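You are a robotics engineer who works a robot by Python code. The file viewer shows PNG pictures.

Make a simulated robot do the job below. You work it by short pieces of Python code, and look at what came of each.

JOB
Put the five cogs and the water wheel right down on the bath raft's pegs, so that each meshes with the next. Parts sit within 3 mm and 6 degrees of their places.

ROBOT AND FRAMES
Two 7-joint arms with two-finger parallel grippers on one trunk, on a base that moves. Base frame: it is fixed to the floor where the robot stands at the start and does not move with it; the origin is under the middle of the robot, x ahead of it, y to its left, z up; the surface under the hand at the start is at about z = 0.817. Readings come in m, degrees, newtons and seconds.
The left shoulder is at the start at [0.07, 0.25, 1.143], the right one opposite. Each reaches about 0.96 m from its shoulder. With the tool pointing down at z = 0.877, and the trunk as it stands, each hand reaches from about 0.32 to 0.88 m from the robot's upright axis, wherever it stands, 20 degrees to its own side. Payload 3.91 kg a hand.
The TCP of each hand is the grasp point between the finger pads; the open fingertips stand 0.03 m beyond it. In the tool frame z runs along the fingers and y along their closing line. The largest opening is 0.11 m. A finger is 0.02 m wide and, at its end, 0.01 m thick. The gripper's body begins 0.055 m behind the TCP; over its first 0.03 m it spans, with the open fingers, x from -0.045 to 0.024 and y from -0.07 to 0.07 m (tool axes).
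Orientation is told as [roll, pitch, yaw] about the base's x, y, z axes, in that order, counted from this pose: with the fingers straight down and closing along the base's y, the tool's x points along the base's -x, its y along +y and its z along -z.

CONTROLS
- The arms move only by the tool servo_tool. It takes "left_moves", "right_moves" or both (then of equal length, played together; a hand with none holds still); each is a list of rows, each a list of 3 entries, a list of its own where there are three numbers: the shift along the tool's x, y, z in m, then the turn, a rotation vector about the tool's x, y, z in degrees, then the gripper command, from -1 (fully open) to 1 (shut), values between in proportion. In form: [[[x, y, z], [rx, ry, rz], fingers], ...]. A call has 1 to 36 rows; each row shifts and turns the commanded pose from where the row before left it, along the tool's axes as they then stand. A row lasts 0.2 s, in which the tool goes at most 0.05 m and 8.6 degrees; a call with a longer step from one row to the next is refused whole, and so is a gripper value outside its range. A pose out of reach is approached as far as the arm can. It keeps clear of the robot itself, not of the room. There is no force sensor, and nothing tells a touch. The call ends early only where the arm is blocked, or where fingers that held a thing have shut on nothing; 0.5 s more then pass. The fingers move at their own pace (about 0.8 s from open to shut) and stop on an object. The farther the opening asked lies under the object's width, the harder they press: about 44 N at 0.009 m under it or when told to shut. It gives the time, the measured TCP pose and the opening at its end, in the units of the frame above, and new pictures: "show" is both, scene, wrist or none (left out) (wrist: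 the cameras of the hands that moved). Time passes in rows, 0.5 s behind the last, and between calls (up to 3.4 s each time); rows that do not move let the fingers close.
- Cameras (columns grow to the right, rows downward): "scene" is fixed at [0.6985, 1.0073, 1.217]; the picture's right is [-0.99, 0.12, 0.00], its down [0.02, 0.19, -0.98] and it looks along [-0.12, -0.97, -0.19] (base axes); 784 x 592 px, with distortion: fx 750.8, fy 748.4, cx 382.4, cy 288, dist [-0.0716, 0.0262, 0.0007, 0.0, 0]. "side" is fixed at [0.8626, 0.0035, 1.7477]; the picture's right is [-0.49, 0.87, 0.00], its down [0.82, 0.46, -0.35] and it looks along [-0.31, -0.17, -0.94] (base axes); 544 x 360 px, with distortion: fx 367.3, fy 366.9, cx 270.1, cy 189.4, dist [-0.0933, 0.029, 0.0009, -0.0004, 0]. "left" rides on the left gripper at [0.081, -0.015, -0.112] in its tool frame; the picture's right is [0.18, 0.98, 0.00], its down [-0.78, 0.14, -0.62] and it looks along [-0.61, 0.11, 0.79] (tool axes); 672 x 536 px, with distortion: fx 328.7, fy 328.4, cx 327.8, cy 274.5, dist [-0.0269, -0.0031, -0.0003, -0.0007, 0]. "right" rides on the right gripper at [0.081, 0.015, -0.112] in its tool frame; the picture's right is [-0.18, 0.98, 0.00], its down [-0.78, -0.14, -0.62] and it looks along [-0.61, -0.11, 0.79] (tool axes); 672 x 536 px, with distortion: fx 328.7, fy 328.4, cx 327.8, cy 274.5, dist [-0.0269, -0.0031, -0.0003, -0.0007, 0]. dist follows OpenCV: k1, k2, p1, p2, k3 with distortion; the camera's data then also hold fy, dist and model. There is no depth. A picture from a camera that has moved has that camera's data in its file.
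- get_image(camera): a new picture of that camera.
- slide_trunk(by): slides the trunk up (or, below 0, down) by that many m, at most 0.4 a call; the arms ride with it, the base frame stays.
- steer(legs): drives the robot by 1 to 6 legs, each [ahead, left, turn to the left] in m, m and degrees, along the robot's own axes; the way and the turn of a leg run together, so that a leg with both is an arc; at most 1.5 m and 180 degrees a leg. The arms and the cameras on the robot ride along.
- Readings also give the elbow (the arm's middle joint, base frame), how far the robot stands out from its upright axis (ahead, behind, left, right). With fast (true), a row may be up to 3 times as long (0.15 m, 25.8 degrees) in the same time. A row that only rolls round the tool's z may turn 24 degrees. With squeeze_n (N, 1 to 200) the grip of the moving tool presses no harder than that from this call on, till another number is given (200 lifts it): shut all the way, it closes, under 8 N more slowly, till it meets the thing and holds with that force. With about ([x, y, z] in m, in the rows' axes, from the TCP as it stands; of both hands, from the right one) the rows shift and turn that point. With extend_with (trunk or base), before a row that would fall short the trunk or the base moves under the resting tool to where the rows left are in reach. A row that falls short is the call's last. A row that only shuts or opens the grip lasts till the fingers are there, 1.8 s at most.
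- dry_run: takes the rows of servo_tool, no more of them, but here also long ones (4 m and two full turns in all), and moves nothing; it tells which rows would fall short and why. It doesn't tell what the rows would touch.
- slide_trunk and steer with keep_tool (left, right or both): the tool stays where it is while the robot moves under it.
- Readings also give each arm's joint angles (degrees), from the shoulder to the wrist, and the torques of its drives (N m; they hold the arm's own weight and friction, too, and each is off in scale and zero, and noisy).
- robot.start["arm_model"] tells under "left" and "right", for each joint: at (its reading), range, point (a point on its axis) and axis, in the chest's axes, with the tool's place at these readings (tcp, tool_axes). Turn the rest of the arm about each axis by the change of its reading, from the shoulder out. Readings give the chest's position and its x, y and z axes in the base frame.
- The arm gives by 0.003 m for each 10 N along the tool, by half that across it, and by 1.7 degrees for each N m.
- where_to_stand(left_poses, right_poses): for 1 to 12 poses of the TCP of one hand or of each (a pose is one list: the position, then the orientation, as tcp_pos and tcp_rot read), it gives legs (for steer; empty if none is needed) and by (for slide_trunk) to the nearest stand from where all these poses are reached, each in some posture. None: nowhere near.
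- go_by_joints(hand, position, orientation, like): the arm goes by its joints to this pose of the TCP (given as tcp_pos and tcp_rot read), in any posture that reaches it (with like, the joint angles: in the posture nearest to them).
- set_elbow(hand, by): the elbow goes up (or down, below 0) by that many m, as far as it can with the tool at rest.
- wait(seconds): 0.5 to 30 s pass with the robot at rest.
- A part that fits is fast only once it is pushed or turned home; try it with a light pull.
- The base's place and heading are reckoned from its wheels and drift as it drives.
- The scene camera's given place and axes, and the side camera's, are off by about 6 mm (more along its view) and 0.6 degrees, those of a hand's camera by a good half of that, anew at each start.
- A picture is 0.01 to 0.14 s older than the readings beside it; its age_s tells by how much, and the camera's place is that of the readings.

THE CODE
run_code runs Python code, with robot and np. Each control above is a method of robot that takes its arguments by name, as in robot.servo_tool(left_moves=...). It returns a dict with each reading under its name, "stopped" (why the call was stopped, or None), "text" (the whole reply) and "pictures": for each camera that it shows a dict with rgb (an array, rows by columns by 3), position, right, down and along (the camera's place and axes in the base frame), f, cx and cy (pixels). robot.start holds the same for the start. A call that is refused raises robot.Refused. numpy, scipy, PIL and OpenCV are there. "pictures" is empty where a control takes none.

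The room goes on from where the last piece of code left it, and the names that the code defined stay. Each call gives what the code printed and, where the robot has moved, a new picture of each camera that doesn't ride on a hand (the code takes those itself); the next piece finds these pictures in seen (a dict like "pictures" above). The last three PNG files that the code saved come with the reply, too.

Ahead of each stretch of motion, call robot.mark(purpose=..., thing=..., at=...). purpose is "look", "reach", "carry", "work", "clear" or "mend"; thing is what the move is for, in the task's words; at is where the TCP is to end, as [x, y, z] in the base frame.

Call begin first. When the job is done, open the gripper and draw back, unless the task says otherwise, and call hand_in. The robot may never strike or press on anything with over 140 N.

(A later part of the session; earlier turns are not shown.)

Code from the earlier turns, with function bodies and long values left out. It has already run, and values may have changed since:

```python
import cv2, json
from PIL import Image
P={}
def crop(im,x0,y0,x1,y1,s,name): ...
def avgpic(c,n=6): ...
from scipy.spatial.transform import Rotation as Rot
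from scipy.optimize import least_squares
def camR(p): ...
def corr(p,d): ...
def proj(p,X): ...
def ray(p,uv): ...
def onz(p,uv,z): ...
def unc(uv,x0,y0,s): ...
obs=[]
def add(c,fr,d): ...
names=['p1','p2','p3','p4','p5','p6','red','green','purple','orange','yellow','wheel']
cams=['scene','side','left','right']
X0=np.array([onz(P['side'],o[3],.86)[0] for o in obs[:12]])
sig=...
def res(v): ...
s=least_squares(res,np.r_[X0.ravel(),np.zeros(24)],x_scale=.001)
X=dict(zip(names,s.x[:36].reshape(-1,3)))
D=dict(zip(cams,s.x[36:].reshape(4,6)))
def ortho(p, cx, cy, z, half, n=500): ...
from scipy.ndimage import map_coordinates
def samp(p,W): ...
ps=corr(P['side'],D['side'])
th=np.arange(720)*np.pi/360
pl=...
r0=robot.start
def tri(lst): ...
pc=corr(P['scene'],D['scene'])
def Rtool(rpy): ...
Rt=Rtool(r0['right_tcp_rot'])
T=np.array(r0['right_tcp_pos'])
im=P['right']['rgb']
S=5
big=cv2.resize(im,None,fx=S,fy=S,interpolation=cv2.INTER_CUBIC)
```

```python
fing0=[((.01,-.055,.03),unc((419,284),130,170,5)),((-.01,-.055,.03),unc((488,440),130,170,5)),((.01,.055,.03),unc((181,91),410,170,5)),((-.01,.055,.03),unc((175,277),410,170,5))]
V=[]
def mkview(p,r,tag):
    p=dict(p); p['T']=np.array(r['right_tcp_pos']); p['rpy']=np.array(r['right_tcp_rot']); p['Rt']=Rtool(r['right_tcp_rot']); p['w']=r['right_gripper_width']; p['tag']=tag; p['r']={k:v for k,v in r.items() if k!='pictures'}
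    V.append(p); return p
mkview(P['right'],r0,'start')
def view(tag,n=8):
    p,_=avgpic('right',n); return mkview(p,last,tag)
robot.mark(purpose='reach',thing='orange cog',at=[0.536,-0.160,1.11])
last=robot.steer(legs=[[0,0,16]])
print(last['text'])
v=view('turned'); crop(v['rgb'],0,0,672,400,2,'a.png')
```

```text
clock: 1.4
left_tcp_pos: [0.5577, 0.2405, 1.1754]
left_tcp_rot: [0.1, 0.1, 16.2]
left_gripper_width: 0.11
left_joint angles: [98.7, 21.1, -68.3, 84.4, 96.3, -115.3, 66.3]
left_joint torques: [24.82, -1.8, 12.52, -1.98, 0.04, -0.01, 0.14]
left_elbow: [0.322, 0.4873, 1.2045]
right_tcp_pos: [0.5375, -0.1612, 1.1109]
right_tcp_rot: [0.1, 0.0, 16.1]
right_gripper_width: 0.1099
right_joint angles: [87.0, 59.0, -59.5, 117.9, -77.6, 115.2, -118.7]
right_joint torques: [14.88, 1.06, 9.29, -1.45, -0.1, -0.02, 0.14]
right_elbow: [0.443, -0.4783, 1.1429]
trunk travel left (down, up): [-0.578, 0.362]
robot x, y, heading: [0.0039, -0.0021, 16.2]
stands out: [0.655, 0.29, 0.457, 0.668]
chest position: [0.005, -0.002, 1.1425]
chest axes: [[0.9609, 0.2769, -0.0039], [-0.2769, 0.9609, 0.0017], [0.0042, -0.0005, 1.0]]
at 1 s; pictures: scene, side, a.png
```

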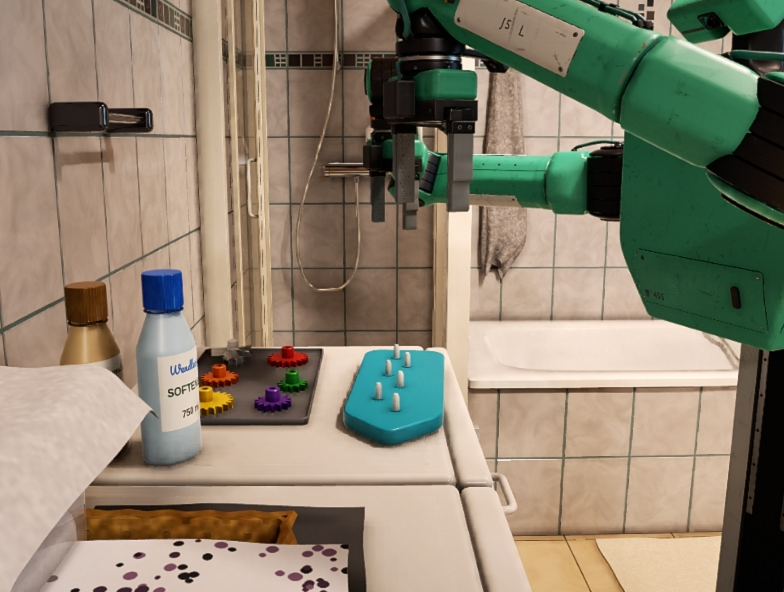

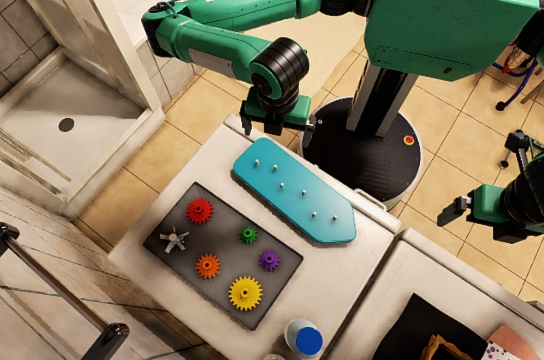

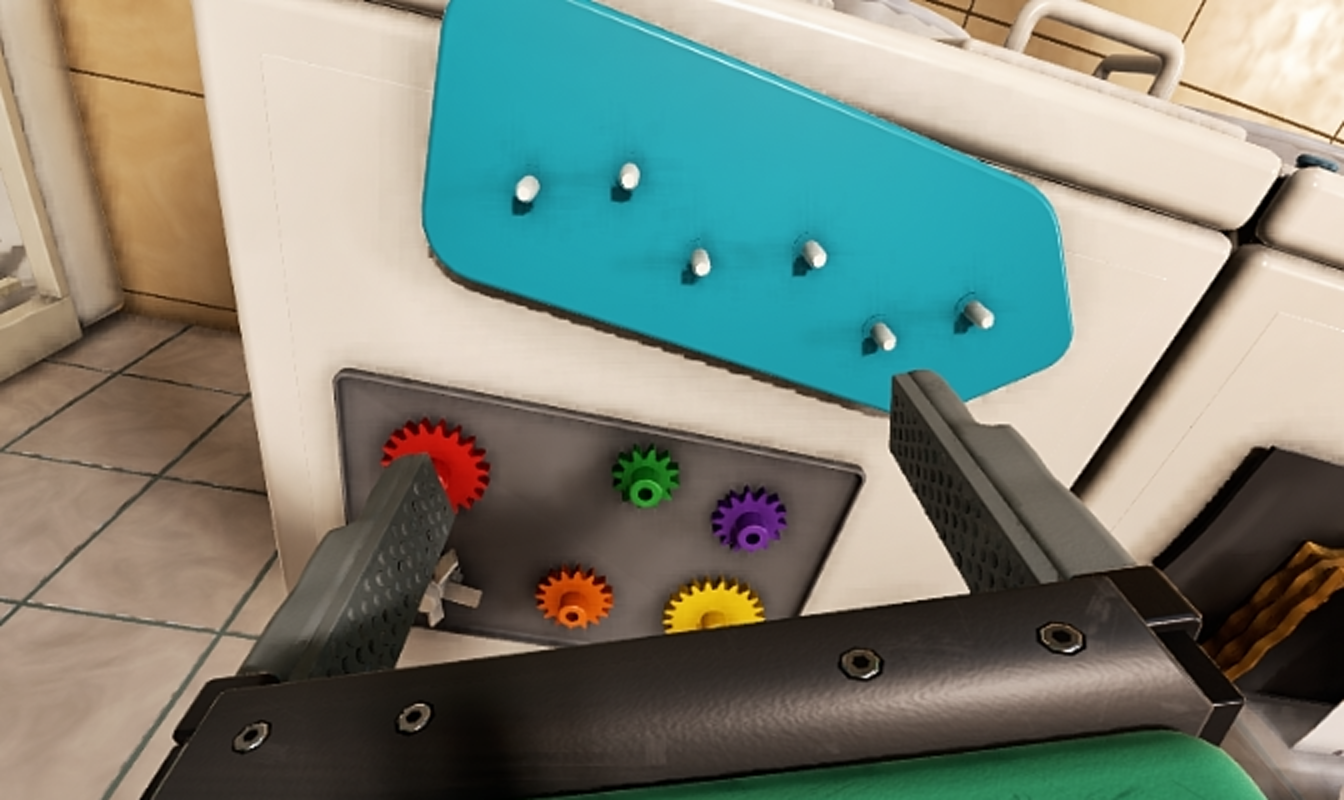

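```python
def g_of(w): return float(np.clip(1-2*w/.11,-1,1))
def rows_from(poses,grips,T0=None,R0=None):
    T=np.array(last['right_tcp_pos']) if T0 is None else T0; R=Rtool(last['right_tcp_rot']) if R0 is None else R0
    rows=[]
    for (Tn,Rn),g in zip(poses,grips):
        rows.append([(R.T@(Tn-T)).tolist(),Rot.from_matrix(R.T@Rn).as_rotvec(degrees=True).tolist(),float(g)]); T,R=Tn,Rn
    return rows
def path(ctrl,rpy,n,T0=None,R0=None):
    # Bezier curve through control points, eased
    from math import comb
    T=np.array(last['right_tcp_pos']) if T0 is None else T0; R=Rtool(last['right_tcp_rot']) if R0 is None else R0
    C=np.array([T]+[np.array(c,float) for c in ctrl]); m=len(C)-1; t=np.linspace(0,1,400)
    B=sum(comb(m,i)*(t**i*(1-t)**(m-i))[:,None]*C[i] for i in range(m+1))
    L=np.r_[0,np.cumsum(np.linalg.norm(np.diff(B,axis=0),axis=1))]+t*1e-9
    rv=Rot.from_matrix(R.T@Rtool(rpy)).as_rotvec(); out=[]
    for i in range(1,n+1):
        u=i/n; e=.3*u+.7*(3*u*u-2*u**3)
        out.append((np.array([np.interp(e*L[-1],L,B[:,j]) for j in range(3)]),R@Rot.from_rotvec(rv*e).as_matrix()))
    return out
def rep(r):
    print('t',r['clock'],'stop',r['stopped'],'pos',r['right_tcp_pos'],'rot',r['right_tcp_rot'],'w',r['right_gripper_width']); print(' q',r['right_joint angles'],'tau',r['right_joint torques'],'chest',r['chest position'],r['robot x, y, heading'])
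goal=[X['orange'][0],X['orange'][1],.91]
rows=rows_from(path([[.77,-.19,1.02],goal],[0,0,10],11),[g_of(.05)]*11)
print(robot.dry_run(right_moves=rows)['text'])
robot.mark(purpose='reach',thing='orange cog',at=[goal[0],goal[1],.865])
last=robot.servo_tool(right_moves=rows); print(goal); rep(last)
v=view('orange_above'); crop(v['rgb'],0,0,672,400,2,'a.png')
```

```text
every row is in reach
[np.float64(0.8150556544384666), np.float64(-0.19601315532068886), 0.91]
t 4.8 stop None pos [0.8129, -0.1943, 0.9112] rot [-0.2, 0.1, 10.1] w 0.0498
 q [81.8, 44.0, -80.5, 64.0, -97.2, 90.7, -154.6] tau [23.22, 2.09, 9.96, 0.68, 0.06, 0.13, 0.19] chest [0.0066, 0.0012, 1.1404] [0.004, -0.0021, 16.1]
at 5 s; pictures: scene, side, a.png
```

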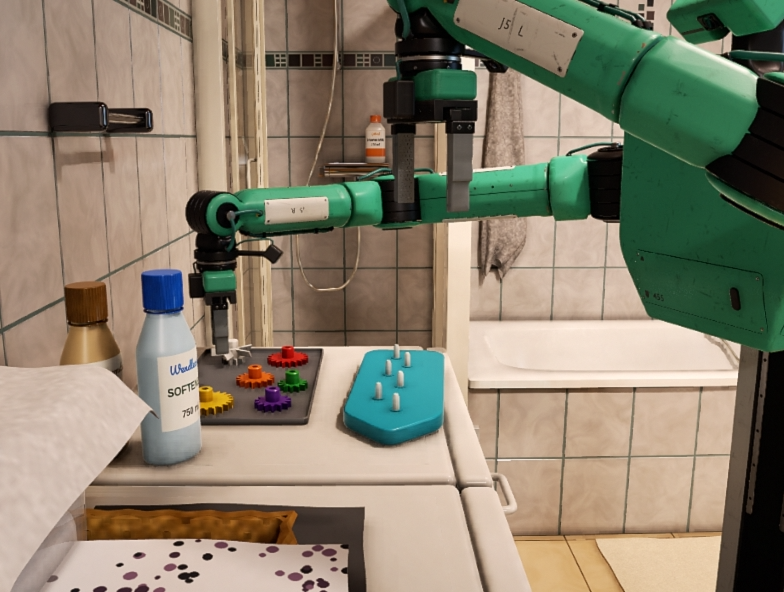

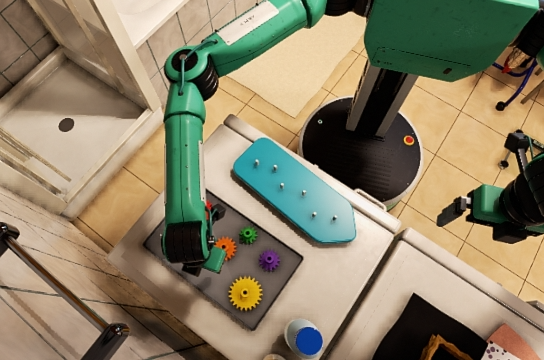

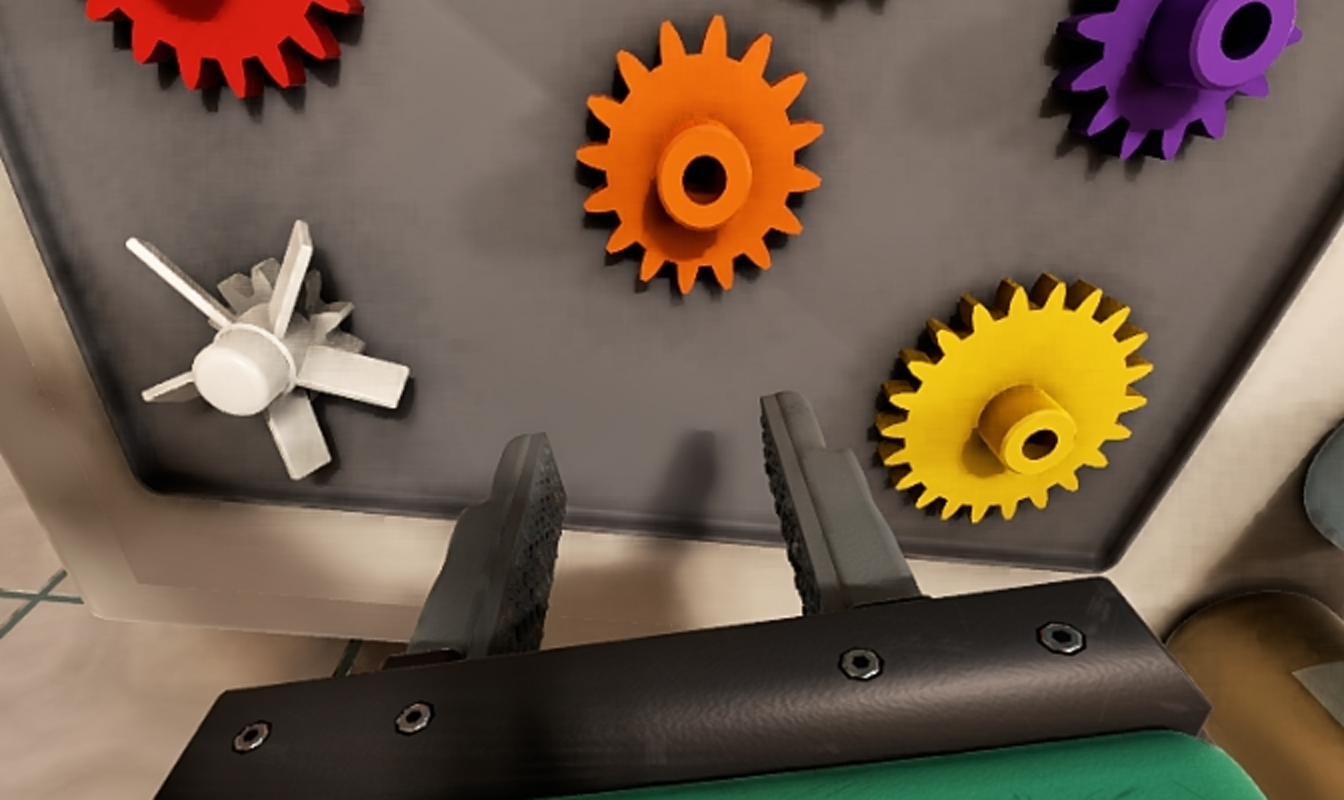

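```python
def resf(d):
    r=[]
    for x,uv in fing0: r+=list((proj(corr(V[0],d),V[0]['T']+V[0]['Rt']@x)[0]-uv)/.5)
    return np.r_[r,d/sig['right']]
sf=least_squares(resf,np.zeros(6),x_scale=.001); print(sf.x,sf.fun)
DR=sf.x
for v in V: print(v['tag'],v['Rt'].T@(v['position']-v['T']), Rot.from_matrix(v['Rt'].T@camR(v)).as_rotvec(degrees=True))
v=corr(V[-1],DR)
o=onz(v,[unc((704,179),0,0,2)],.8505)[0]; print('orange',o)
print('yellow',onz(v,[unc((1041,444),0,0,2)],.8505),X['yellow'])
print('purple',onz(v,[unc((1247,31),0,0,2)],.8505),X['purple'])
print('wheel',onz(v,[unc((231,380),0,0,2)],.8628),X['wheel'])
Image.fromarray(ortho(v,o[0],o[1],.832,.035,1050)).save('a.png')
crop(v['rgb'],50,95,220,250,7,'b.png')
crop(v['rgb'],425,125,595,275,7,'c.png')
```

```text
[ 0.0002  0.0005  0.0021 -0.0022  0.0006 -0.0008] [-0.6789 -1.9473  1.4636  2.14    0.0332 -1.2933 -0.7139  1.3815  0.0806  0.2507  0.6939 -0.5518  0.1522 -0.194 ]
start [ 0.0796  0.0134 -0.1106] [-27.7065 -33.0069  96.1763]
turned [ 0.0799  0.0148 -0.1128] [-27.6348 -33.0197  96.0497]
orange_above [ 0.0791  0.0142 -0.1116] [-27.6679 -33.1104  96.1401]
orange [ 0.7597 -0.1832  0.8505]
yellow [[ 0.8286 -0.0805  0.8505]] [ 0.8259 -0.0807  0.8508]
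purple [[ 0.7296 -0.0697  0.8505]] [ 0.7267 -0.0707  0.8502]
wheel [[ 0.8032 -0.3042  0.8628]] [ 0.8001 -0.3049  0.8628]
at 5 s; pictures: a.png, b.png, c.png
```

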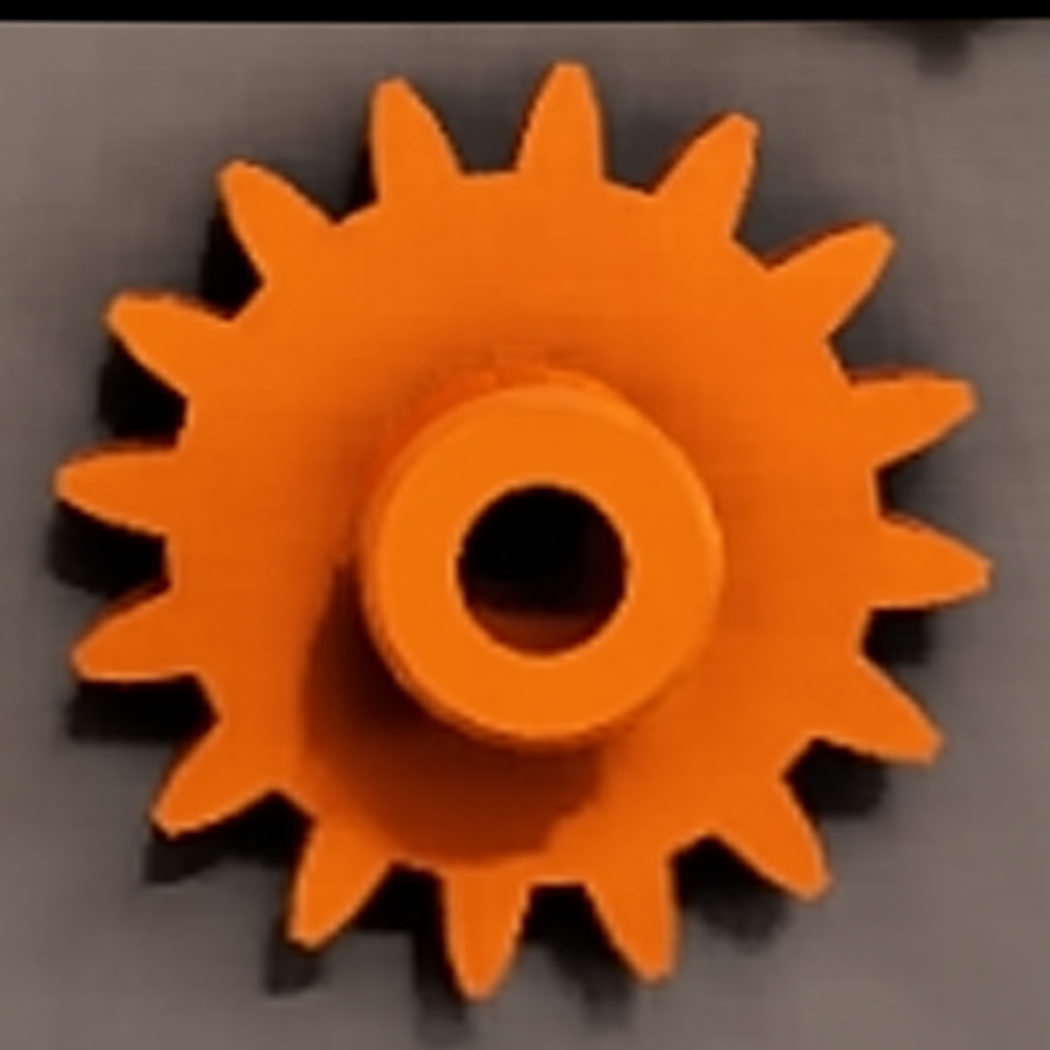

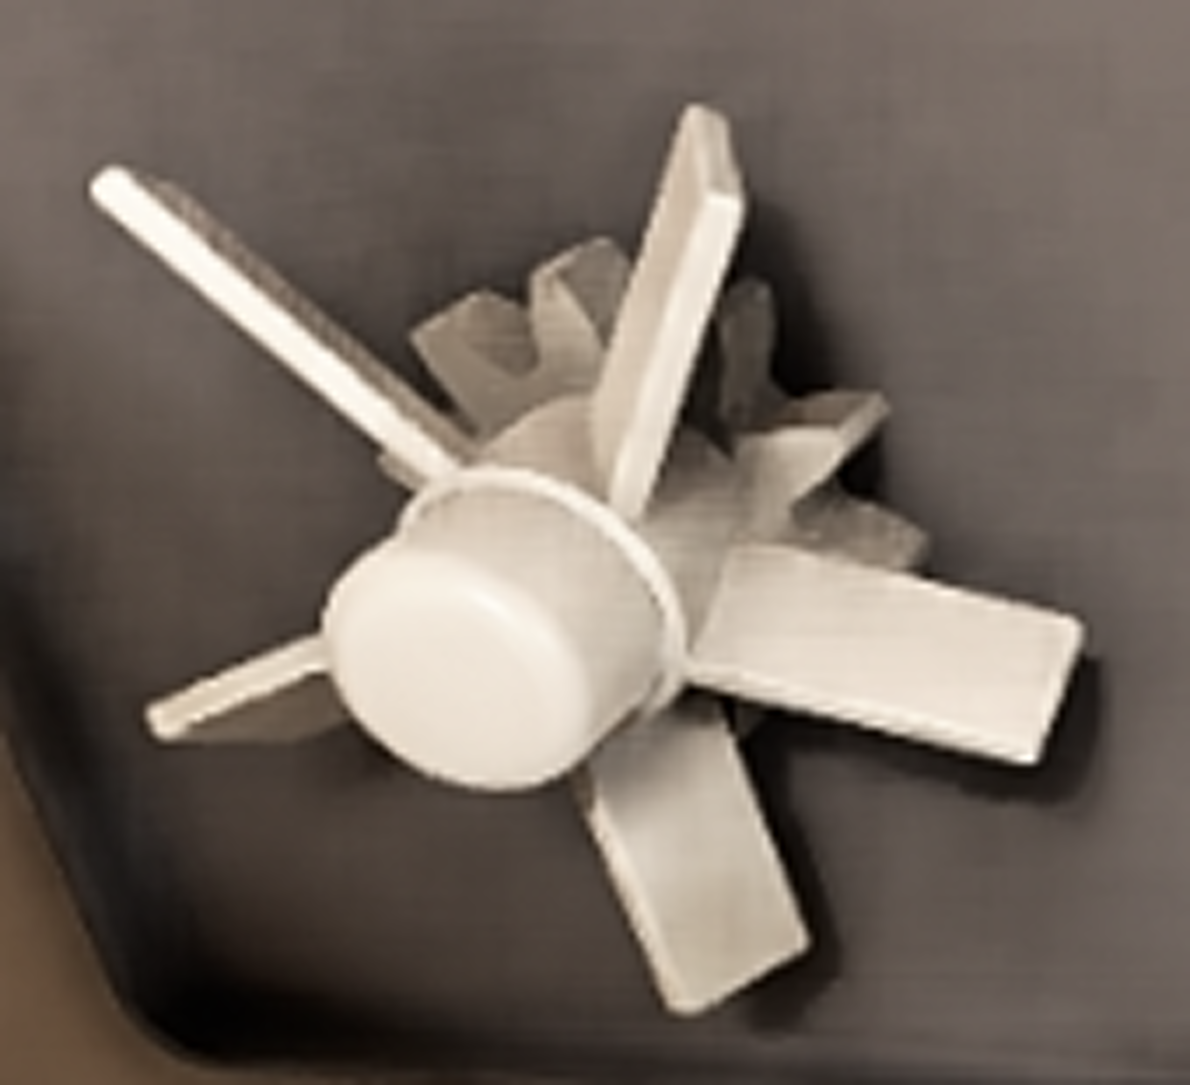

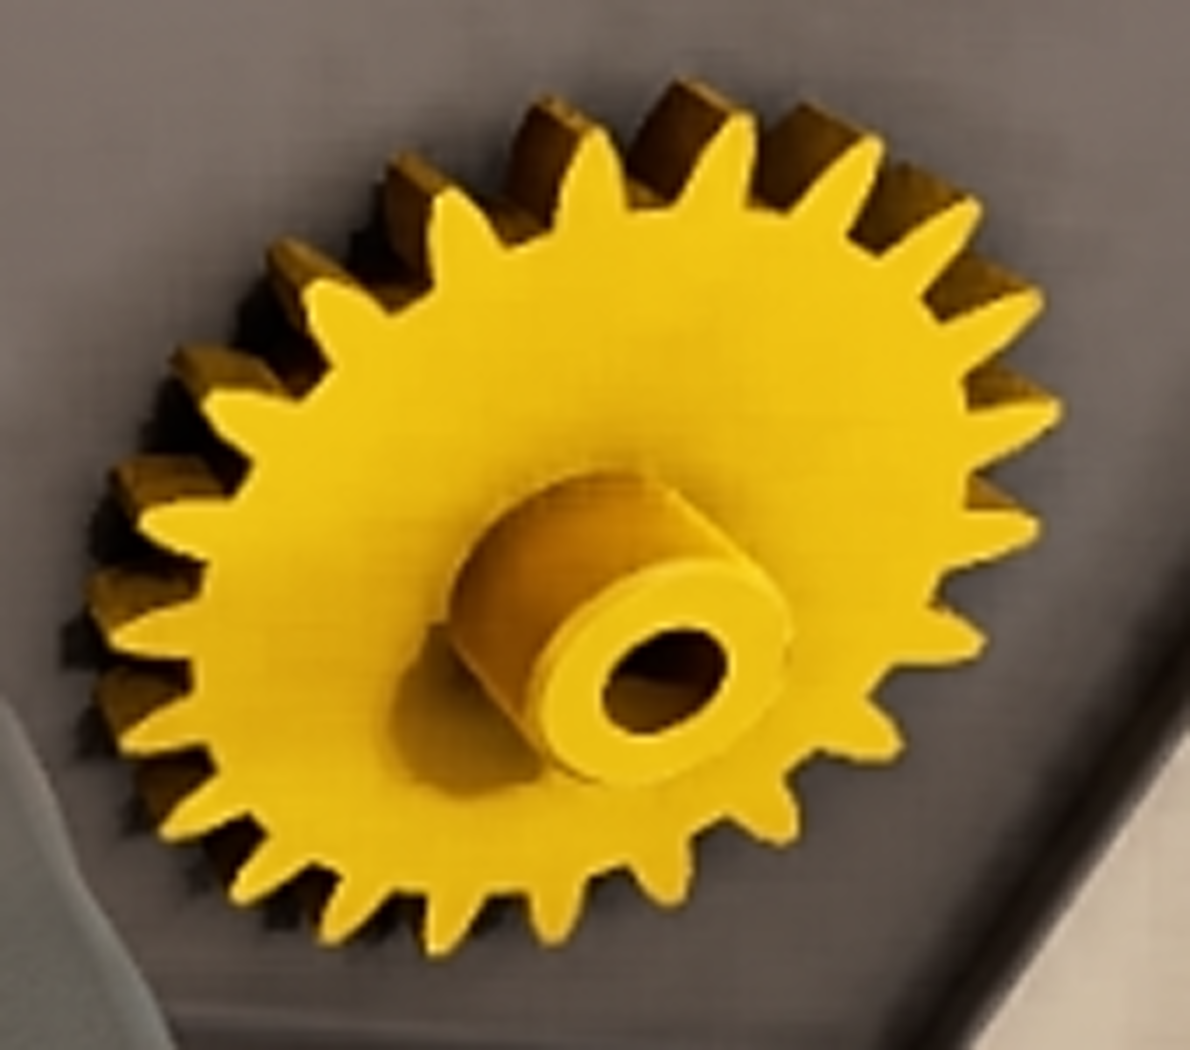

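```python
M=.0035; NT=dict(wheel=10,red=19,green=12,yellow=22,purple=14,orange=16)
HUB=.018; RB=.0051
def outline(N,prof=(.0030,.00228,.0009)):
    rp=M*N/2; rr=rp-1.2*M; ra=rp+M
    co=np.polyfit([rr,rp,ra],prof,2); pts=[];nr=[]
    for r in np.linspace(rr+.001,ra-.0007,5):
        h=np.polyval(co,r); dh=np.polyval(np.polyder(co),r)
        for sg in(-1,1): pts.append((np.sqrt(r*r-h*h),sg*h)); nr.append(np.array((-dh,sg))/np.hypot(dh,1))
    pts.append((ra,0)); nr.append((1,0)); a=np.pi/N; pts.append((rr*np.cos(a),rr*np.sin(a))); nr.append((np.cos(a),np.sin(a)))
    pts=np.array(pts); nr=np.array(nr); Pp=[];Nn=[]
    for i in range(N):
        a=2*np.pi*i/N; R=np.array([[np.cos(a),np.sin(a)],[-np.sin(a),np.cos(a)]]); Pp.append(pts@R); Nn.append(nr@R)
    Pp=np.vstack(Pp);Nn=np.vstack(Nn); return np.c_[Pp,np.zeros(len(Pp))],np.c_[Nn,np.zeros(len(Pp))]
def iscol(c,k):
    r,g,b=c.T
    return dict(orange=(r>1.45*g)&(g>1.3*b)&(r>60)&(g>.22*r),red=(r>3*g)&(r>50),yellow=(r>2*b)&(g>1.7*b)&(g>.58*r)&(r>70),green=(g>1.5*r)&(g>1.6*b)&(g>35),purple=(b>1.7*g)&(r>1.3*g)&(b>35),wheel=(r>95)&(r>=g)&(b>.6*r))[k]
def pix(im,uv):
    sh=uv.shape[:-1]; u=uv.reshape(-1,2)
    return np.stack([map_coordinates(im[...,i],[u[:,1],u[:,0]],order=1,mode='nearest') for i in range(3)],1).reshape(*sh,3)
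from scipy.ndimage import gaussian_filter1d
def edges(im,uv,n,win):
    s=np.arange(-win-2,win+2.01,.125); c=pix(im,uv[:,None]+n[:,None]*s[None,:,None])
    g=np.linalg.norm(gaussian_filter1d(c,4,axis=1,order=1),axis=2)*8; g[:,np.abs(s)>win]=0
    i=g.argmax(1); k=np.arange(len(uv)); ok=np.abs(s[i])<win-.1
    return uv+n*s[i][:,None], g[k,i]*ok, c[k,np.maximum(i-10,0)], c[k,np.minimum(i+10,len(s)-1)]
CAMT=np.array([.081,.015,-.112]); CAMRT=Rot.from_matrix([v['Rt'].T@camR(v) for v in V]).mean().as_matrix()
def tcp_from_cam(v):
    R=camR(v)@CAMRT.T; return v['position']-R@CAMT,R
def rpy_of(R): return Rot.from_matrix(R@np.diag([-1.,1,-1])).as_euler('xyz',degrees=True)
def hullmask(m,p,W,grow=2):
    h=cv2.convexHull(np.round(proj(p,W)).astype(np.int32)); cv2.fillConvexPoly(m,h,1); cv2.polylines(m,[h],True,1,2*grow+1)
def fingermask(v0,v):
    m=np.zeros(v['rgb'].shape[:2],np.uint8); T,R=tcp_from_cam(v0); h=v['w']/2
    for sg in(-1,1):
        for t,z1 in((.010,.03),(.016,.005)):
            hullmask(m,v,T+np.array([[x,sg*y,z] for x in(-.0105,.0105) for y in(h,h+t) for z in(-.055,z1)])@R.T)
    cv2.fillConvexPoly(m,np.array([[108,342],[556,285],[672,400],[672,536],[0,536]]),1)
    return m
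def circ(r,z,n=36):
    a=np.arange(n)*2*np.pi/n; return np.c_[r*np.cos(a),r*np.sin(a),np.full(n,z)],np.c_[np.cos(a),np.sin(a),0*a]
def fitgear(v0,k,c,ph=None,free='xyzp',name=None,wins=(5,3,2,2,1.5),quiet=False,d=None):
    # c: centre of the top face of the toothed disc; ph: tooth direction (deg)
    v=corr(v0,DR if d is None else d); im=v['rgb'].astype(float); N=NT[k]; Po,No=outline(N); Pb,Nb=circ(RB,0,48); Nb=-Nb
    Pm=np.vstack([Po,Pb]); Nm=np.vstack([No,Nb]); isb=np.arange(len(Pm))>=len(Po); fm=fingermask(v0,v); H,Wd=fm.shape
    def vis(uv,m):
        u=np.round(uv).astype(int); ins=(u[:,0]>3)&(u[:,0]<Wd-4)&(u[:,1]>3)&(u[:,1]<H-4); return ins&(m[np.clip(u[:,1],0,H-1),np.clip(u[:,0],0,Wd-1)]==0)
    def hubm(c):
        m=fm.copy(); hullmask(m,v,np.vstack([circ(.011,0)[0],circ(.011,HUB)[0]])+c,1); return m
    if ph is None:
        uv=proj(v,circ(M*N/2,0,720)[0]+c); ok=vis(uv,hubm(np.array(c))); cc=pix(im,uv); sat=cc.max(1)-cc.min(1); sat=(sat-sat[ok].mean())*ok
        ph=np.degrees(np.angle((sat*np.exp(1j*N*th)).sum()))/N
    keys='xyzpabhe'; q=np.r_[np.array(c)*1000,ph,0,0,HUB*1000,0]; idx=[keys.index(f) for f in free+'e']
    def world(q,sel=slice(None),off=0):
        R=Rot.from_rotvec([q[4],q[5],0],degrees=True).as_matrix()@Rot.from_euler('z',q[3],degrees=True).as_matrix()
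        return (Pm[sel]+Nm[sel]*off+np.outer(isb[sel],[0,0,q[6]/1000]))@R.T+q[:3]/1000
    for win in wins:
        uv=proj(v,world(q)); Tm=np.c_[-Nm[:,1],Nm[:,0],Nm[:,2]]@Rot.from_euler('z',q[3],degrees=True).as_matrix().T
        t=proj(v,world(q)+Tm*1e-4)-uv; n=np.c_[t[:,1],-t[:,0]]; n/=np.linalg.norm(n,axis=1)[:,None]; n*=np.sign((n*(proj(v,world(q,off=1e-4))-uv)).sum(1))[:,None]
        e,g,ci,co_=edges(im,uv,n,win)
        ok=np.where(isb,vis(uv,fm),vis(uv,hubm(q[:3]/1000)))&(g>12)&iscol(ci,k)&(~iscol(co_,k)|(ci.sum(1)>co_.sum(1)))
        def f(x):
            qq=q.copy(); qq[idx]=x; return ((proj(v,world(qq,ok))-e[ok])*n[ok]).sum(1)+qq[7]
        s=least_squares(f,q[idx],loss='cauchy',f_scale=.3 if win<2.5 else 1); q[idx]=s.x
    T,R=tcp_from_cam(v0); out=dict(c=q[:3]/1000,ph=q[3],tilt=q[4:6],h=q[6],tool=R.T@(q[:3]/1000-T),dph=q[3]-rpy_of(R)[2],cam=camR(v).T@(q[:3]/1000-v['position']),n=ok.sum())
    if not quiet: print(v['tag'],k,'c',q[:3].round(2),'ph %.2f'%(q[3]%(360/N)),'tilt',q[4:6].round(2),'h %.2f e %.2f'%(q[6],q[7]),'n',ok.sum(),'/',len(ok),'mad %.2f'%np.median(np.abs(s.fun)),'tool',(out['tool']*1000).round(2))
    if name:
        uv=proj(v,world(q)); lo=np.maximum(uv.min(0)-15,0).astype(int); hi=np.minimum(uv.max(0)+15,[Wd,H]).astype(int); S=int(900/max(hi-lo))
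        b=cv2.resize(v['rgb'][lo[1]:hi[1],lo[0]:hi[0]],None,fx=S,fy=S,interpolation=cv2.INTER_CUBIC)
        for u,o_ in zip(uv,ok): cv2.circle(b,tuple(np.round((u-lo+.5)*S-.5).astype(int)),2,(0,255,255) if o_ else (0,0,255),-1)
        Image.fromarray(b).save(name)
    v0.setdefault('fits',{})[k]=out
    return out
v=V[-1]
fo=fitgear(v,'orange',[.7597,-.1832,.832],name='a.png')
fy=fitgear(v,'yellow',[.8286,-.0805,.8325],free='xyzph',name='b.png')
fitgear(v,'yellow',fy['c'],fy['ph'],free='xyzpab');fitgear(v,'orange',fo['c'],fo['ph'],free='xyzpab')
fitgear(v,'purple',[.7296,-.0697,.8325],free='xyzph')
for k in ['green','purple','orange']: fitgear(V[1],k,X[k]-[0,0,.018],wins=(2,2,1.5,1.5))
fitgear(V[0],'red',X['red']-[0,0,.018],wins=(2,2,1.5,1.5))
for v in V: T,R=tcp_from_cam(v); print(T,rpy_of(R),v['T'],v['rpy'])
```

```text
orange_above orange c [ 760.19 -183.24  830.94] ph 16.73 tilt [0. 0.] h 18.00 e -0.11 n 240 / 240 mad 0.13 tool [51.87 21.38 79.9 ]
orange_above yellow c [829.77 -79.8  830.34] ph 16.00 tilt [0. 0.] h 18.37 e -0.04 n 312 / 312 mad 0.09 tool [-34.72 111.07  80.04]
orange_above yellow c [829.54 -80.1  830.88] ph 15.94 tilt [-0.43  0.08] h 18.00 e -0.05 n 312 / 312 mad 0.08 tool [-34.43 110.81  79.5 ]
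orange_above orange c [ 760.19 -183.26  830.8 ] ph 16.70 tilt [-0.51  0.22] h 18.00 e -0.08 n 240 / 240 mad 0.09 tool [51.87 21.35 80.05]
orange_above purple c [729.5  -68.09 829.27] ph 13.12 tilt [0. 0.] h 18.48 e -0.15 n 119 / 216 mad 0.12 tool [ 61.97 140.13  81.1 ]
turned green c [ 707.17 -148.81  813.89] ph 8.58 tilt [0. 0.] h 18.00 e 0.14 n 67 / 192 mad 0.34 tool [-165.51  -35.6   297.6 ]
turned purple c [734.52 -69.52 827.08] ph 13.32 tilt [0. 0.] h 18.00 e 0.07 n 166 / 216 mad 0.07 tool [-213.86   32.95  284.46]
turned orange c [ 802.5  -196.95  846.28] ph 7.46 tilt [0. 0.] h 18.00 e -0.07 n 102 / 240 mad 0.33 tool [-243.64 -108.34  265.07]
start red c [ 710.5  -294.71  826.48] ph 18.45 tilt [0. 0.] h 18.00 e 0.04 n 242 / 276 mad 0.09 tool [-238.09    8.25  283.16]
[ 0.4729 -0.3031  1.11  ] [ 0.0612  0.1    -0.0339] [ 0.4715 -0.3016  1.1115] [0.  0.1 0. ]
[ 0.5386 -0.161   1.1116] [ 0.072   0.0348 16.1713] [ 0.5375 -0.1612  1.1109] [ 0.1  0.  16.1]
[ 0.815  -0.1949  0.9109] [-0.2332  0.0649 10.0628] [ 0.8129 -0.1943  0.9112] [-0.2  0.1 10.1]
at 5 s; pictures: a.png, b.png
```

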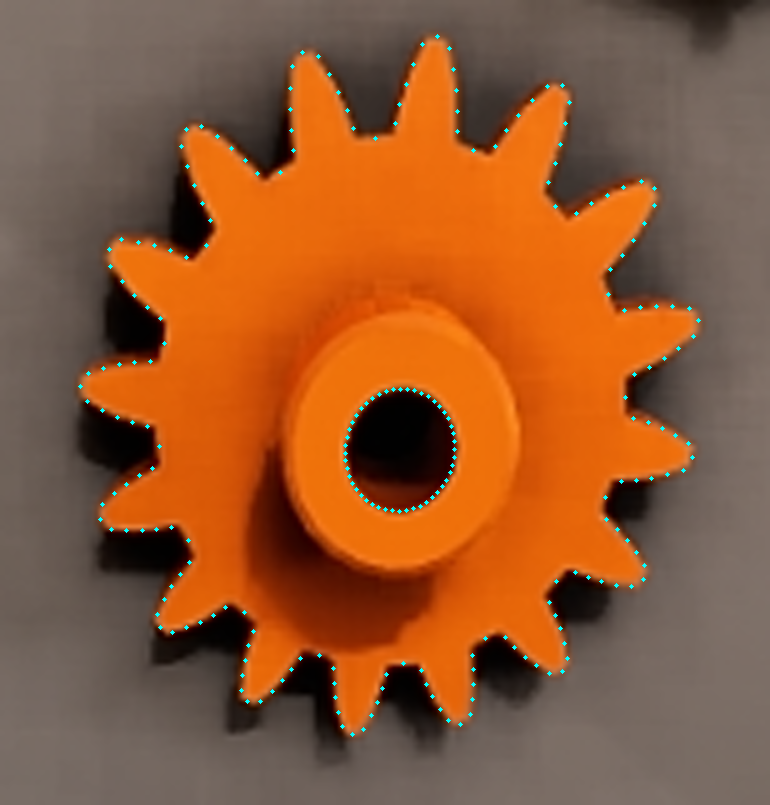

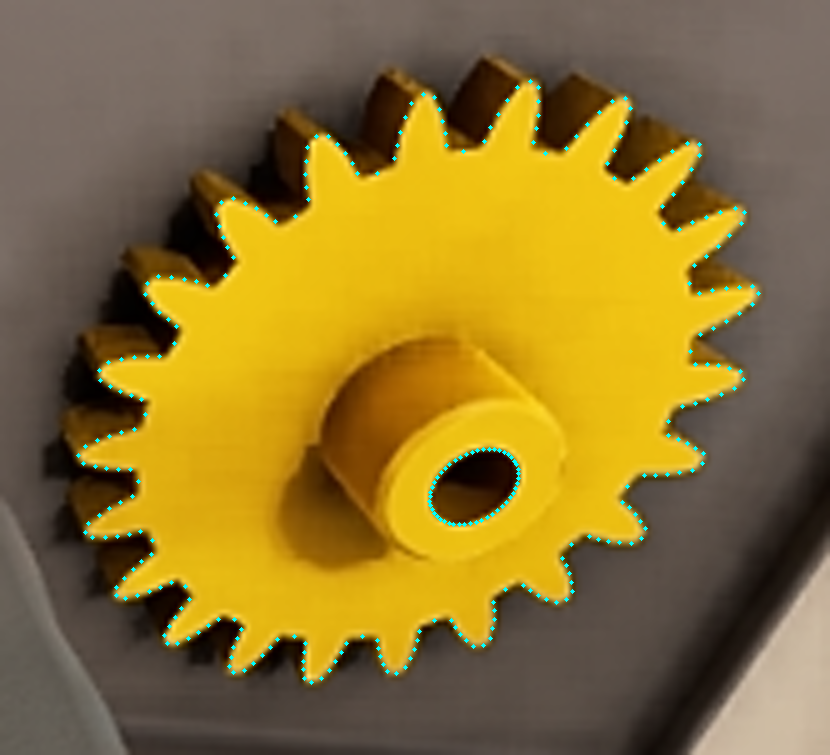

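```python
CMD=[np.array(goal),Rtool([0,0,10])]
def cur(): return tcp_from_cam(V[-1])
def run(poses,grips,tag,**kw):
    global last
    T,R=kw.pop('frm',None) or cur()
    if np.isscalar(grips): grips=[grips]*len(poses)
    last=robot.servo_tool(right_moves=rows_from(poses,grips,T,R),**kw); rep(last)
    v=view(tag); T,R=cur(); v['goal']=poses[-1]
    print(' goal',poses[-1][0]*1000,rpy_of(poses[-1][1]).round(2),'camTCP',(T*1000).round(2),rpy_of(R).round(2)); return v
goal=np.array([.7602,-.1832,.8645])
robot.mark(purpose='reach',thing='orange cog',at=goal.tolist())
v=run(path([[goal[0],goal[1],.911],goal],[0,0,0],6,*cur()),g_of(.05),'orange_at')
f=fitgear(v,'orange',fo['c'],fo['ph']); fitgear(v,'orange',f['c'],f['ph'],free='xyzpab')
fitgear(v,'yellow',fy['c'],fy['ph'],free='xyzpab')
for k in['green','purple','red']: f_=fitgear(v,k,X[k]+[.003,.001,-.0195]); fitgear(v,k,f_['c'],f_['ph'],free='xyzpab')
crop(v['rgb'],0,0,672,400,2,'a.png')
```

```text
t 6.4 stop None pos [0.7579, -0.182, 0.8639] rot [0.2, 0.0, -0.3] w 0.0498
 q [77.3, 49.5, -82.1, 78.0, -97.8, 86.1, -135.5] tau [21.17, 3.24, 10.32, 1.5, 0.0, -0.02, 0.09] chest [0.0065, 0.001, 1.1409] [0.004, -0.0021, 16.1]
 goal [ 760.2 -183.2  864.5] [-0.  0. -0.] camTCP [ 757.78 -182.82  864.15] [ 0.14 -0.13 -0.28]
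orange_at orange c [ 759.55 -182.83  830.88] ph 16.73 tilt [0. 0.] h 18.00 e -0.12 n 181 / 240 mad 0.13 tool [-1.69 -0.08 33.27]
orange_at orange c [ 759.51 -182.85  830.91] ph 16.66 tilt [-0.28  0.21] h 18.00 e -0.11 n 181 / 240 mad 0.11 tool [-1.66 -0.1  33.24]
orange_at yellow c [828.93 -79.65 830.49] ph 15.89 tilt [-0.17  0.03] h 18.00 e -0.11 n 126 / 312 mad 0.12 tool [-70.56 103.44  34.08]
orange_at green c [ 698.98 -148.22  830.35] ph 23.34 tilt [0. 0.] h 18.00 e -0.26 n 178 / 192 mad 0.14 tool [59.04 34.23 33.74]
orange_at green c [ 698.97 -148.26  830.36] ph 23.30 tilt [-0.43  0.15] h 18.00 e -0.27 n 178 / 192 mad 0.12 tool [59.06 34.19 33.74]
orange_at purple c [728.91 -68.5  830.47] ph 13.21 tilt [0. 0.] h 18.00 e -0.26 n 187 / 216 mad 0.15 tool [ 29.51 114.1   33.89]
orange_at purple c [729.02 -68.42 830.27] ph 13.06 tilt [-0.63  0.05] h 18.00 e -0.20 n 185 / 216 mad 0.14 tool [ 29.4  114.17  34.09]
orange_at red c [ 706.16 -293.89  831.66] ph 18.27 tilt [0. 0.] h 18.00 e -0.19 n 211 / 276 mad 0.19 tool [  51.14 -111.4    32.09]
orange_at red c [ 706.17 -293.94  831.63] ph 18.24 tilt [-0.16  0.08] h 18.00 e -0.18 n 211 / 276 mad 0.18 tool [  51.13 -111.45   32.12]
at 6 s; pictures: scene, side, a.png
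```

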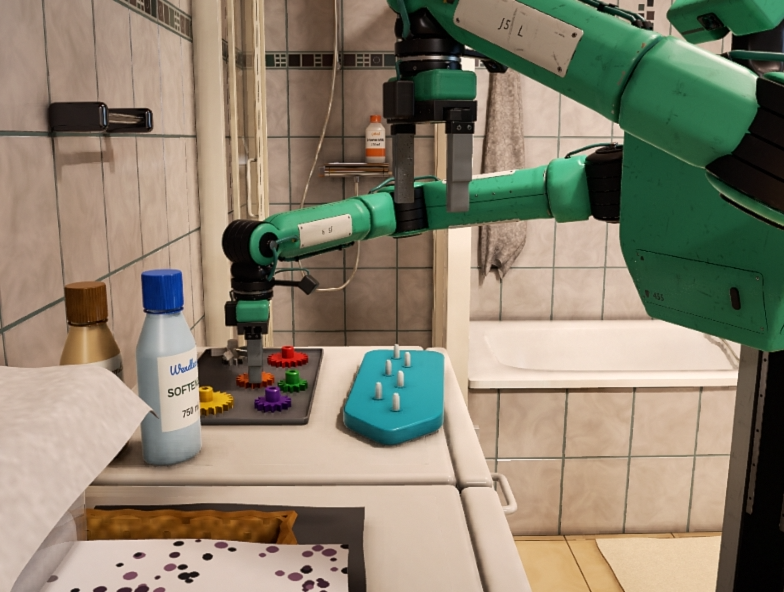

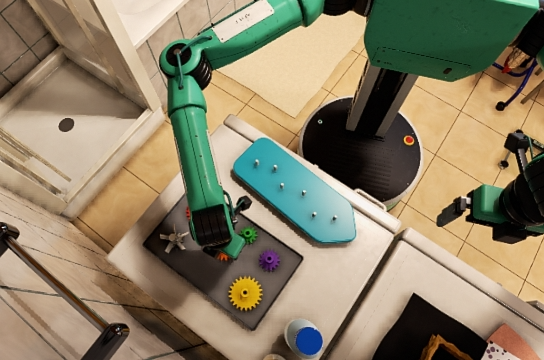

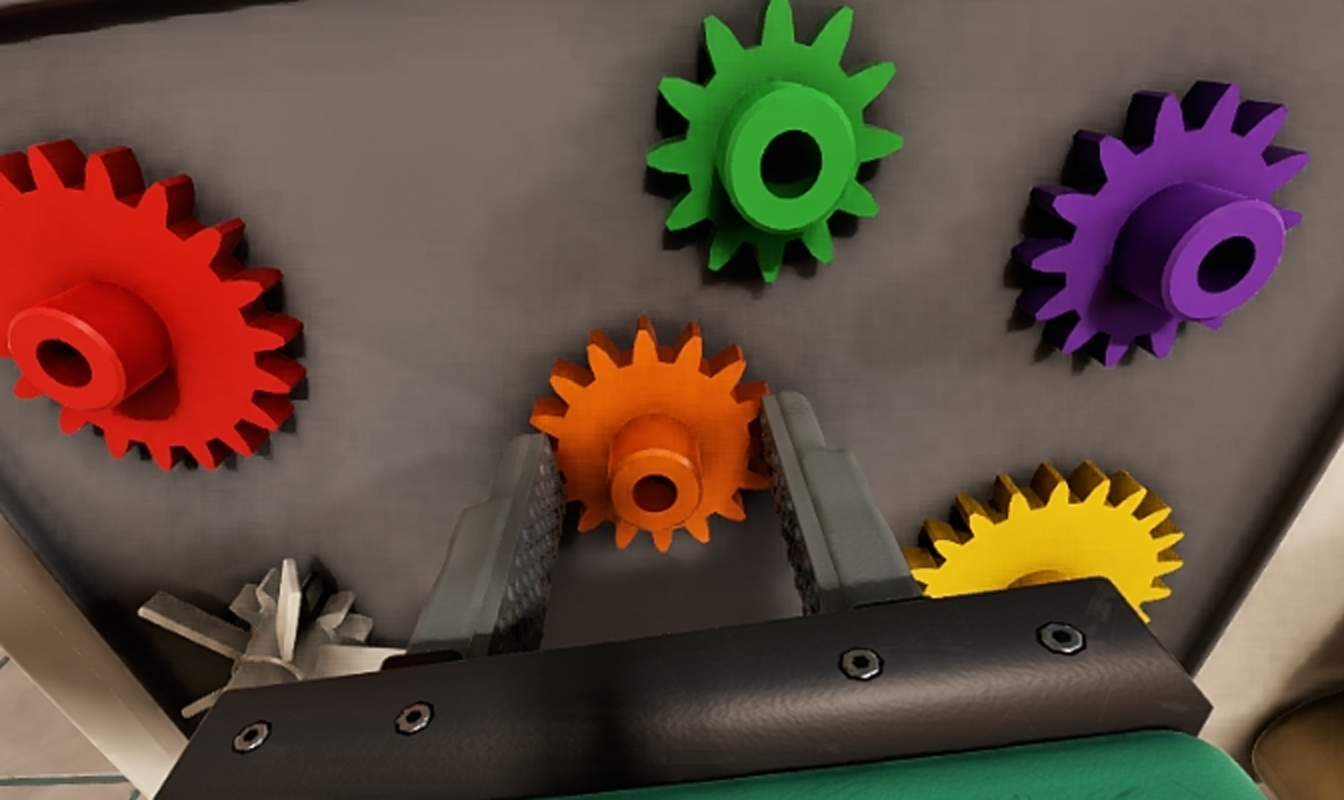

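```python
Z=[[0,0,0],[0,0,0]]
last=robot.servo_tool(right_moves=[Z+[1]],squeeze_n=30); rep(last)
v=view('orange_grip'); f=fitgear(v,'orange',f['c'],f['ph'],free='xyzpab',name='b.png'); print(cur()[0])
def held(v,k,f,**kw):
    T,R=tcp_from_cam(v); kw.setdefault('free','xyzpab'); return fitgear(v,k,T+R@f['tool'],f['dph']+rpy_of(R)[2],**kw)
if .017<last['right_gripper_width']<.024:
    T,R=cur(); goal=np.array([.600,-.005,.94])
    robot.mark(purpose='carry',thing='orange cog',at=[.557,.026,.885])
    v=run(path([T+[0,0,.09],[.70,-.115,.96],goal],[0,0,0],12,T,R),1,'orange_near')
    f=held(v,'orange',f)
    crop(v['rgb'],0,0,672,400,2,'a.png')
```

```text
t 8.2 stop None pos [0.7589, -0.183, 0.864] rot [0.3, 0.3, -0.2] w 0.0196
 q [77.3, 49.3, -82.0, 77.6, -97.5, 86.3, -135.8] tau [20.94, 3.35, 9.74, 0.95, 0.06, 0.0, 0.17] chest [0.0062, 0.0011, 1.1409] [0.004, -0.0021, 16.1]
orange_grip orange c [ 761.13 -182.    830.82] ph 19.64 tilt [-0.3   0.43] h 18.00 e -0.12 n 157 / 240 mad 0.13 tool [-1.27  1.14 33.82]
[ 0.76   -0.1832  0.8646]
t 11.2 stop None pos [0.5979, -0.0032, 0.9389] rot [0.0, 0.0, 0.2] w 0.0196
 q [82.4, 39.6, -81.4, 104.1, -95.0, 94.9, -100.3] tau [20.45, 1.4, 11.2, 0.04, 0.15, 0.02, 0.1] chest [0.0057, 0.0005, 1.1414] [0.004, -0.0021, 16.1]
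 goal [600.  -5. 940.] [-0.  0.  0.] camTCP [598.84  -3.75 938.21] [-0.02 -0.    0.14]
orange_near orange c [600.    -2.62 904.56] ph 20.09 tilt [-0.52  0.25] h 18.00 e -0.13 n 147 / 240 mad 0.13 tool [-1.17  1.14 33.65]
at 11 s; pictures: scene, side, b.png, a.png
```

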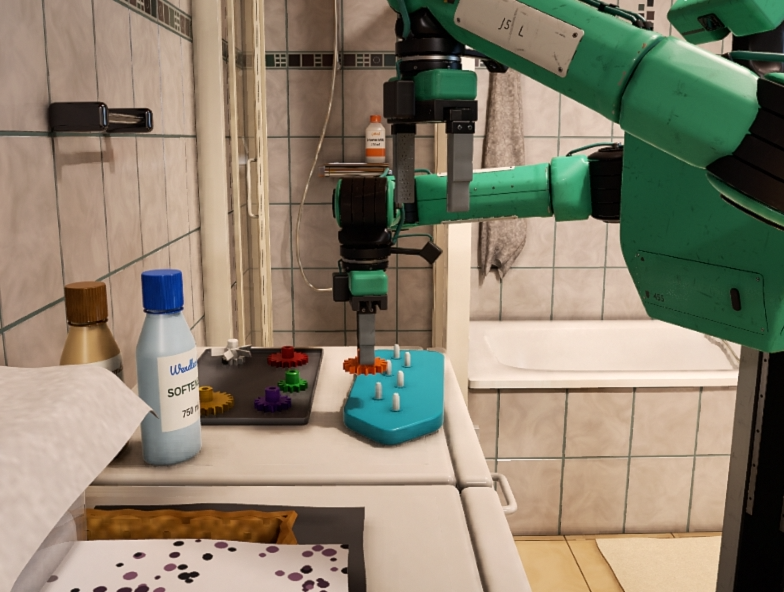

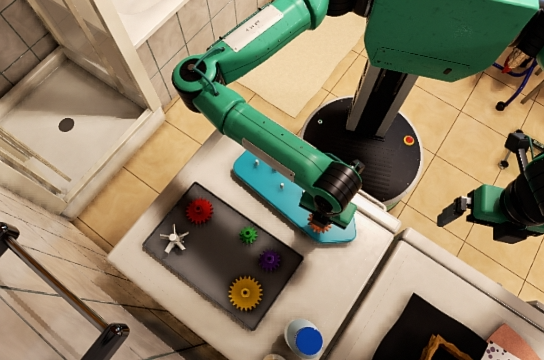

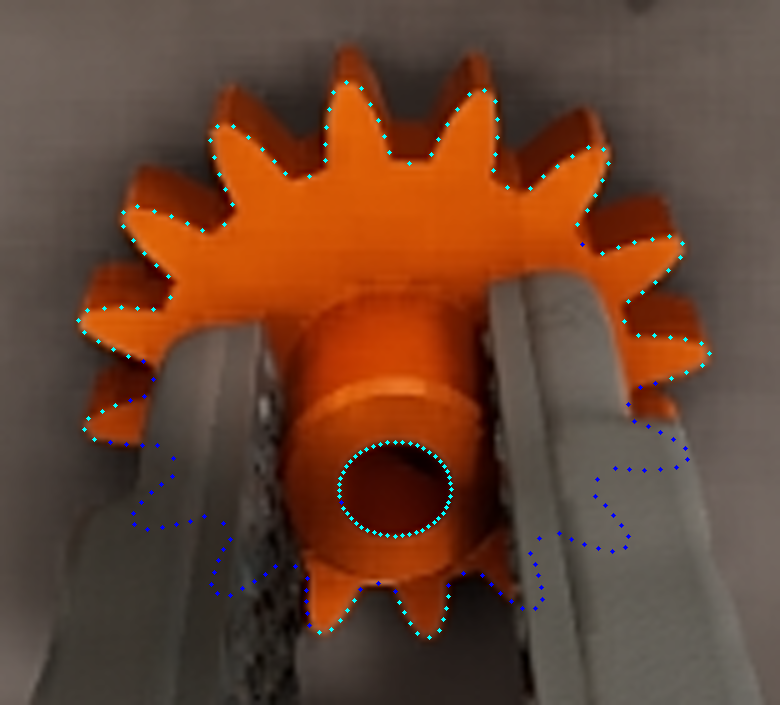

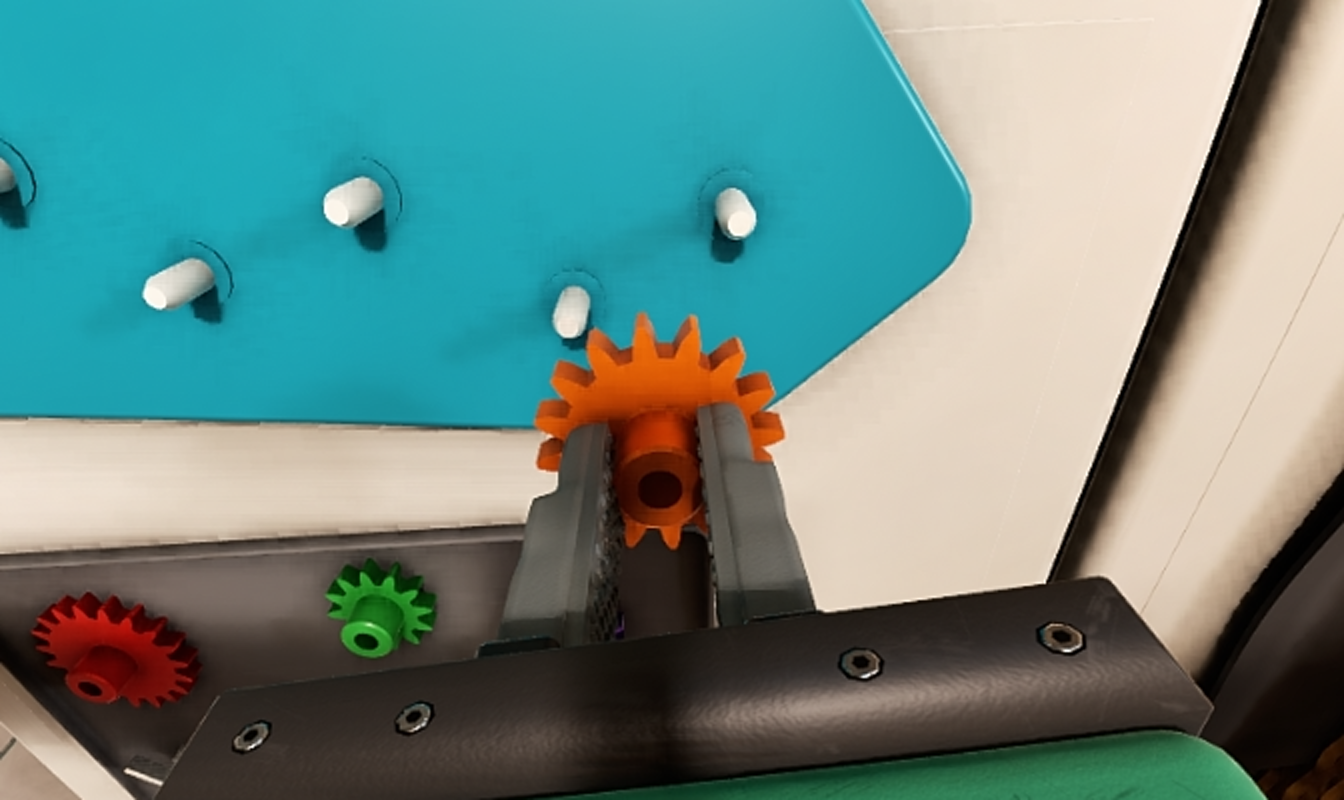

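```python
v=V[-1]
t=[cv2.resize(v['rgb'][y-28:y+28,x-28:x+28],None,fx=10,fy=10,interpolation=cv2.INTER_CUBIC) for x,y in[(93,141),(180,100),(286,155),(366,106)]]
Image.fromarray(np.vstack([np.hstack(t[:2]),np.hstack(t[2:])])).save('a.png')
for k in['green','red']: fitgear(v,k,V[3]['fits'][k]['c'],V[3]['fits'][k]['ph'],wins=(3,2,2,1.5))
for k in['green','purple']: fitgear(V[1],k,V[3]['fits'][k]['c'],V[3]['fits'][k]['ph'],wins=(2,2,1.5),free='xyp')
crop(P['scene']['rgb'],360,335,430,420,12,'b.png')
```

```text
orange_near green c [ 701.56 -149.65  831.31] ph 23.63 tilt [0. 0.] h 18.00 e -0.08 n 155 / 192 mad 0.09 tool [-102.37 -146.1   106.95]
orange_near red c [ 708.75 -294.74  832.15] ph 18.56 tilt [0. 0.] h 18.00 e -0.04 n 228 / 276 mad 0.09 tool [-109.21 -291.22  106.16]
turned green c [ 702.54 -150.25  830.36] ph 23.38 tilt [0. 0.] h 18.00 e -0.01 n 141 / 192 mad 0.11 tool [-160.66  -35.67  281.13]
turned purple c [732.29 -70.34 830.27] ph 13.26 tilt [0. 0.] h 18.00 e 0.05 n 162 / 216 mad 0.09 tool [-211.49   32.79  281.27]
at 11 s; pictures: a.png, b.png
```

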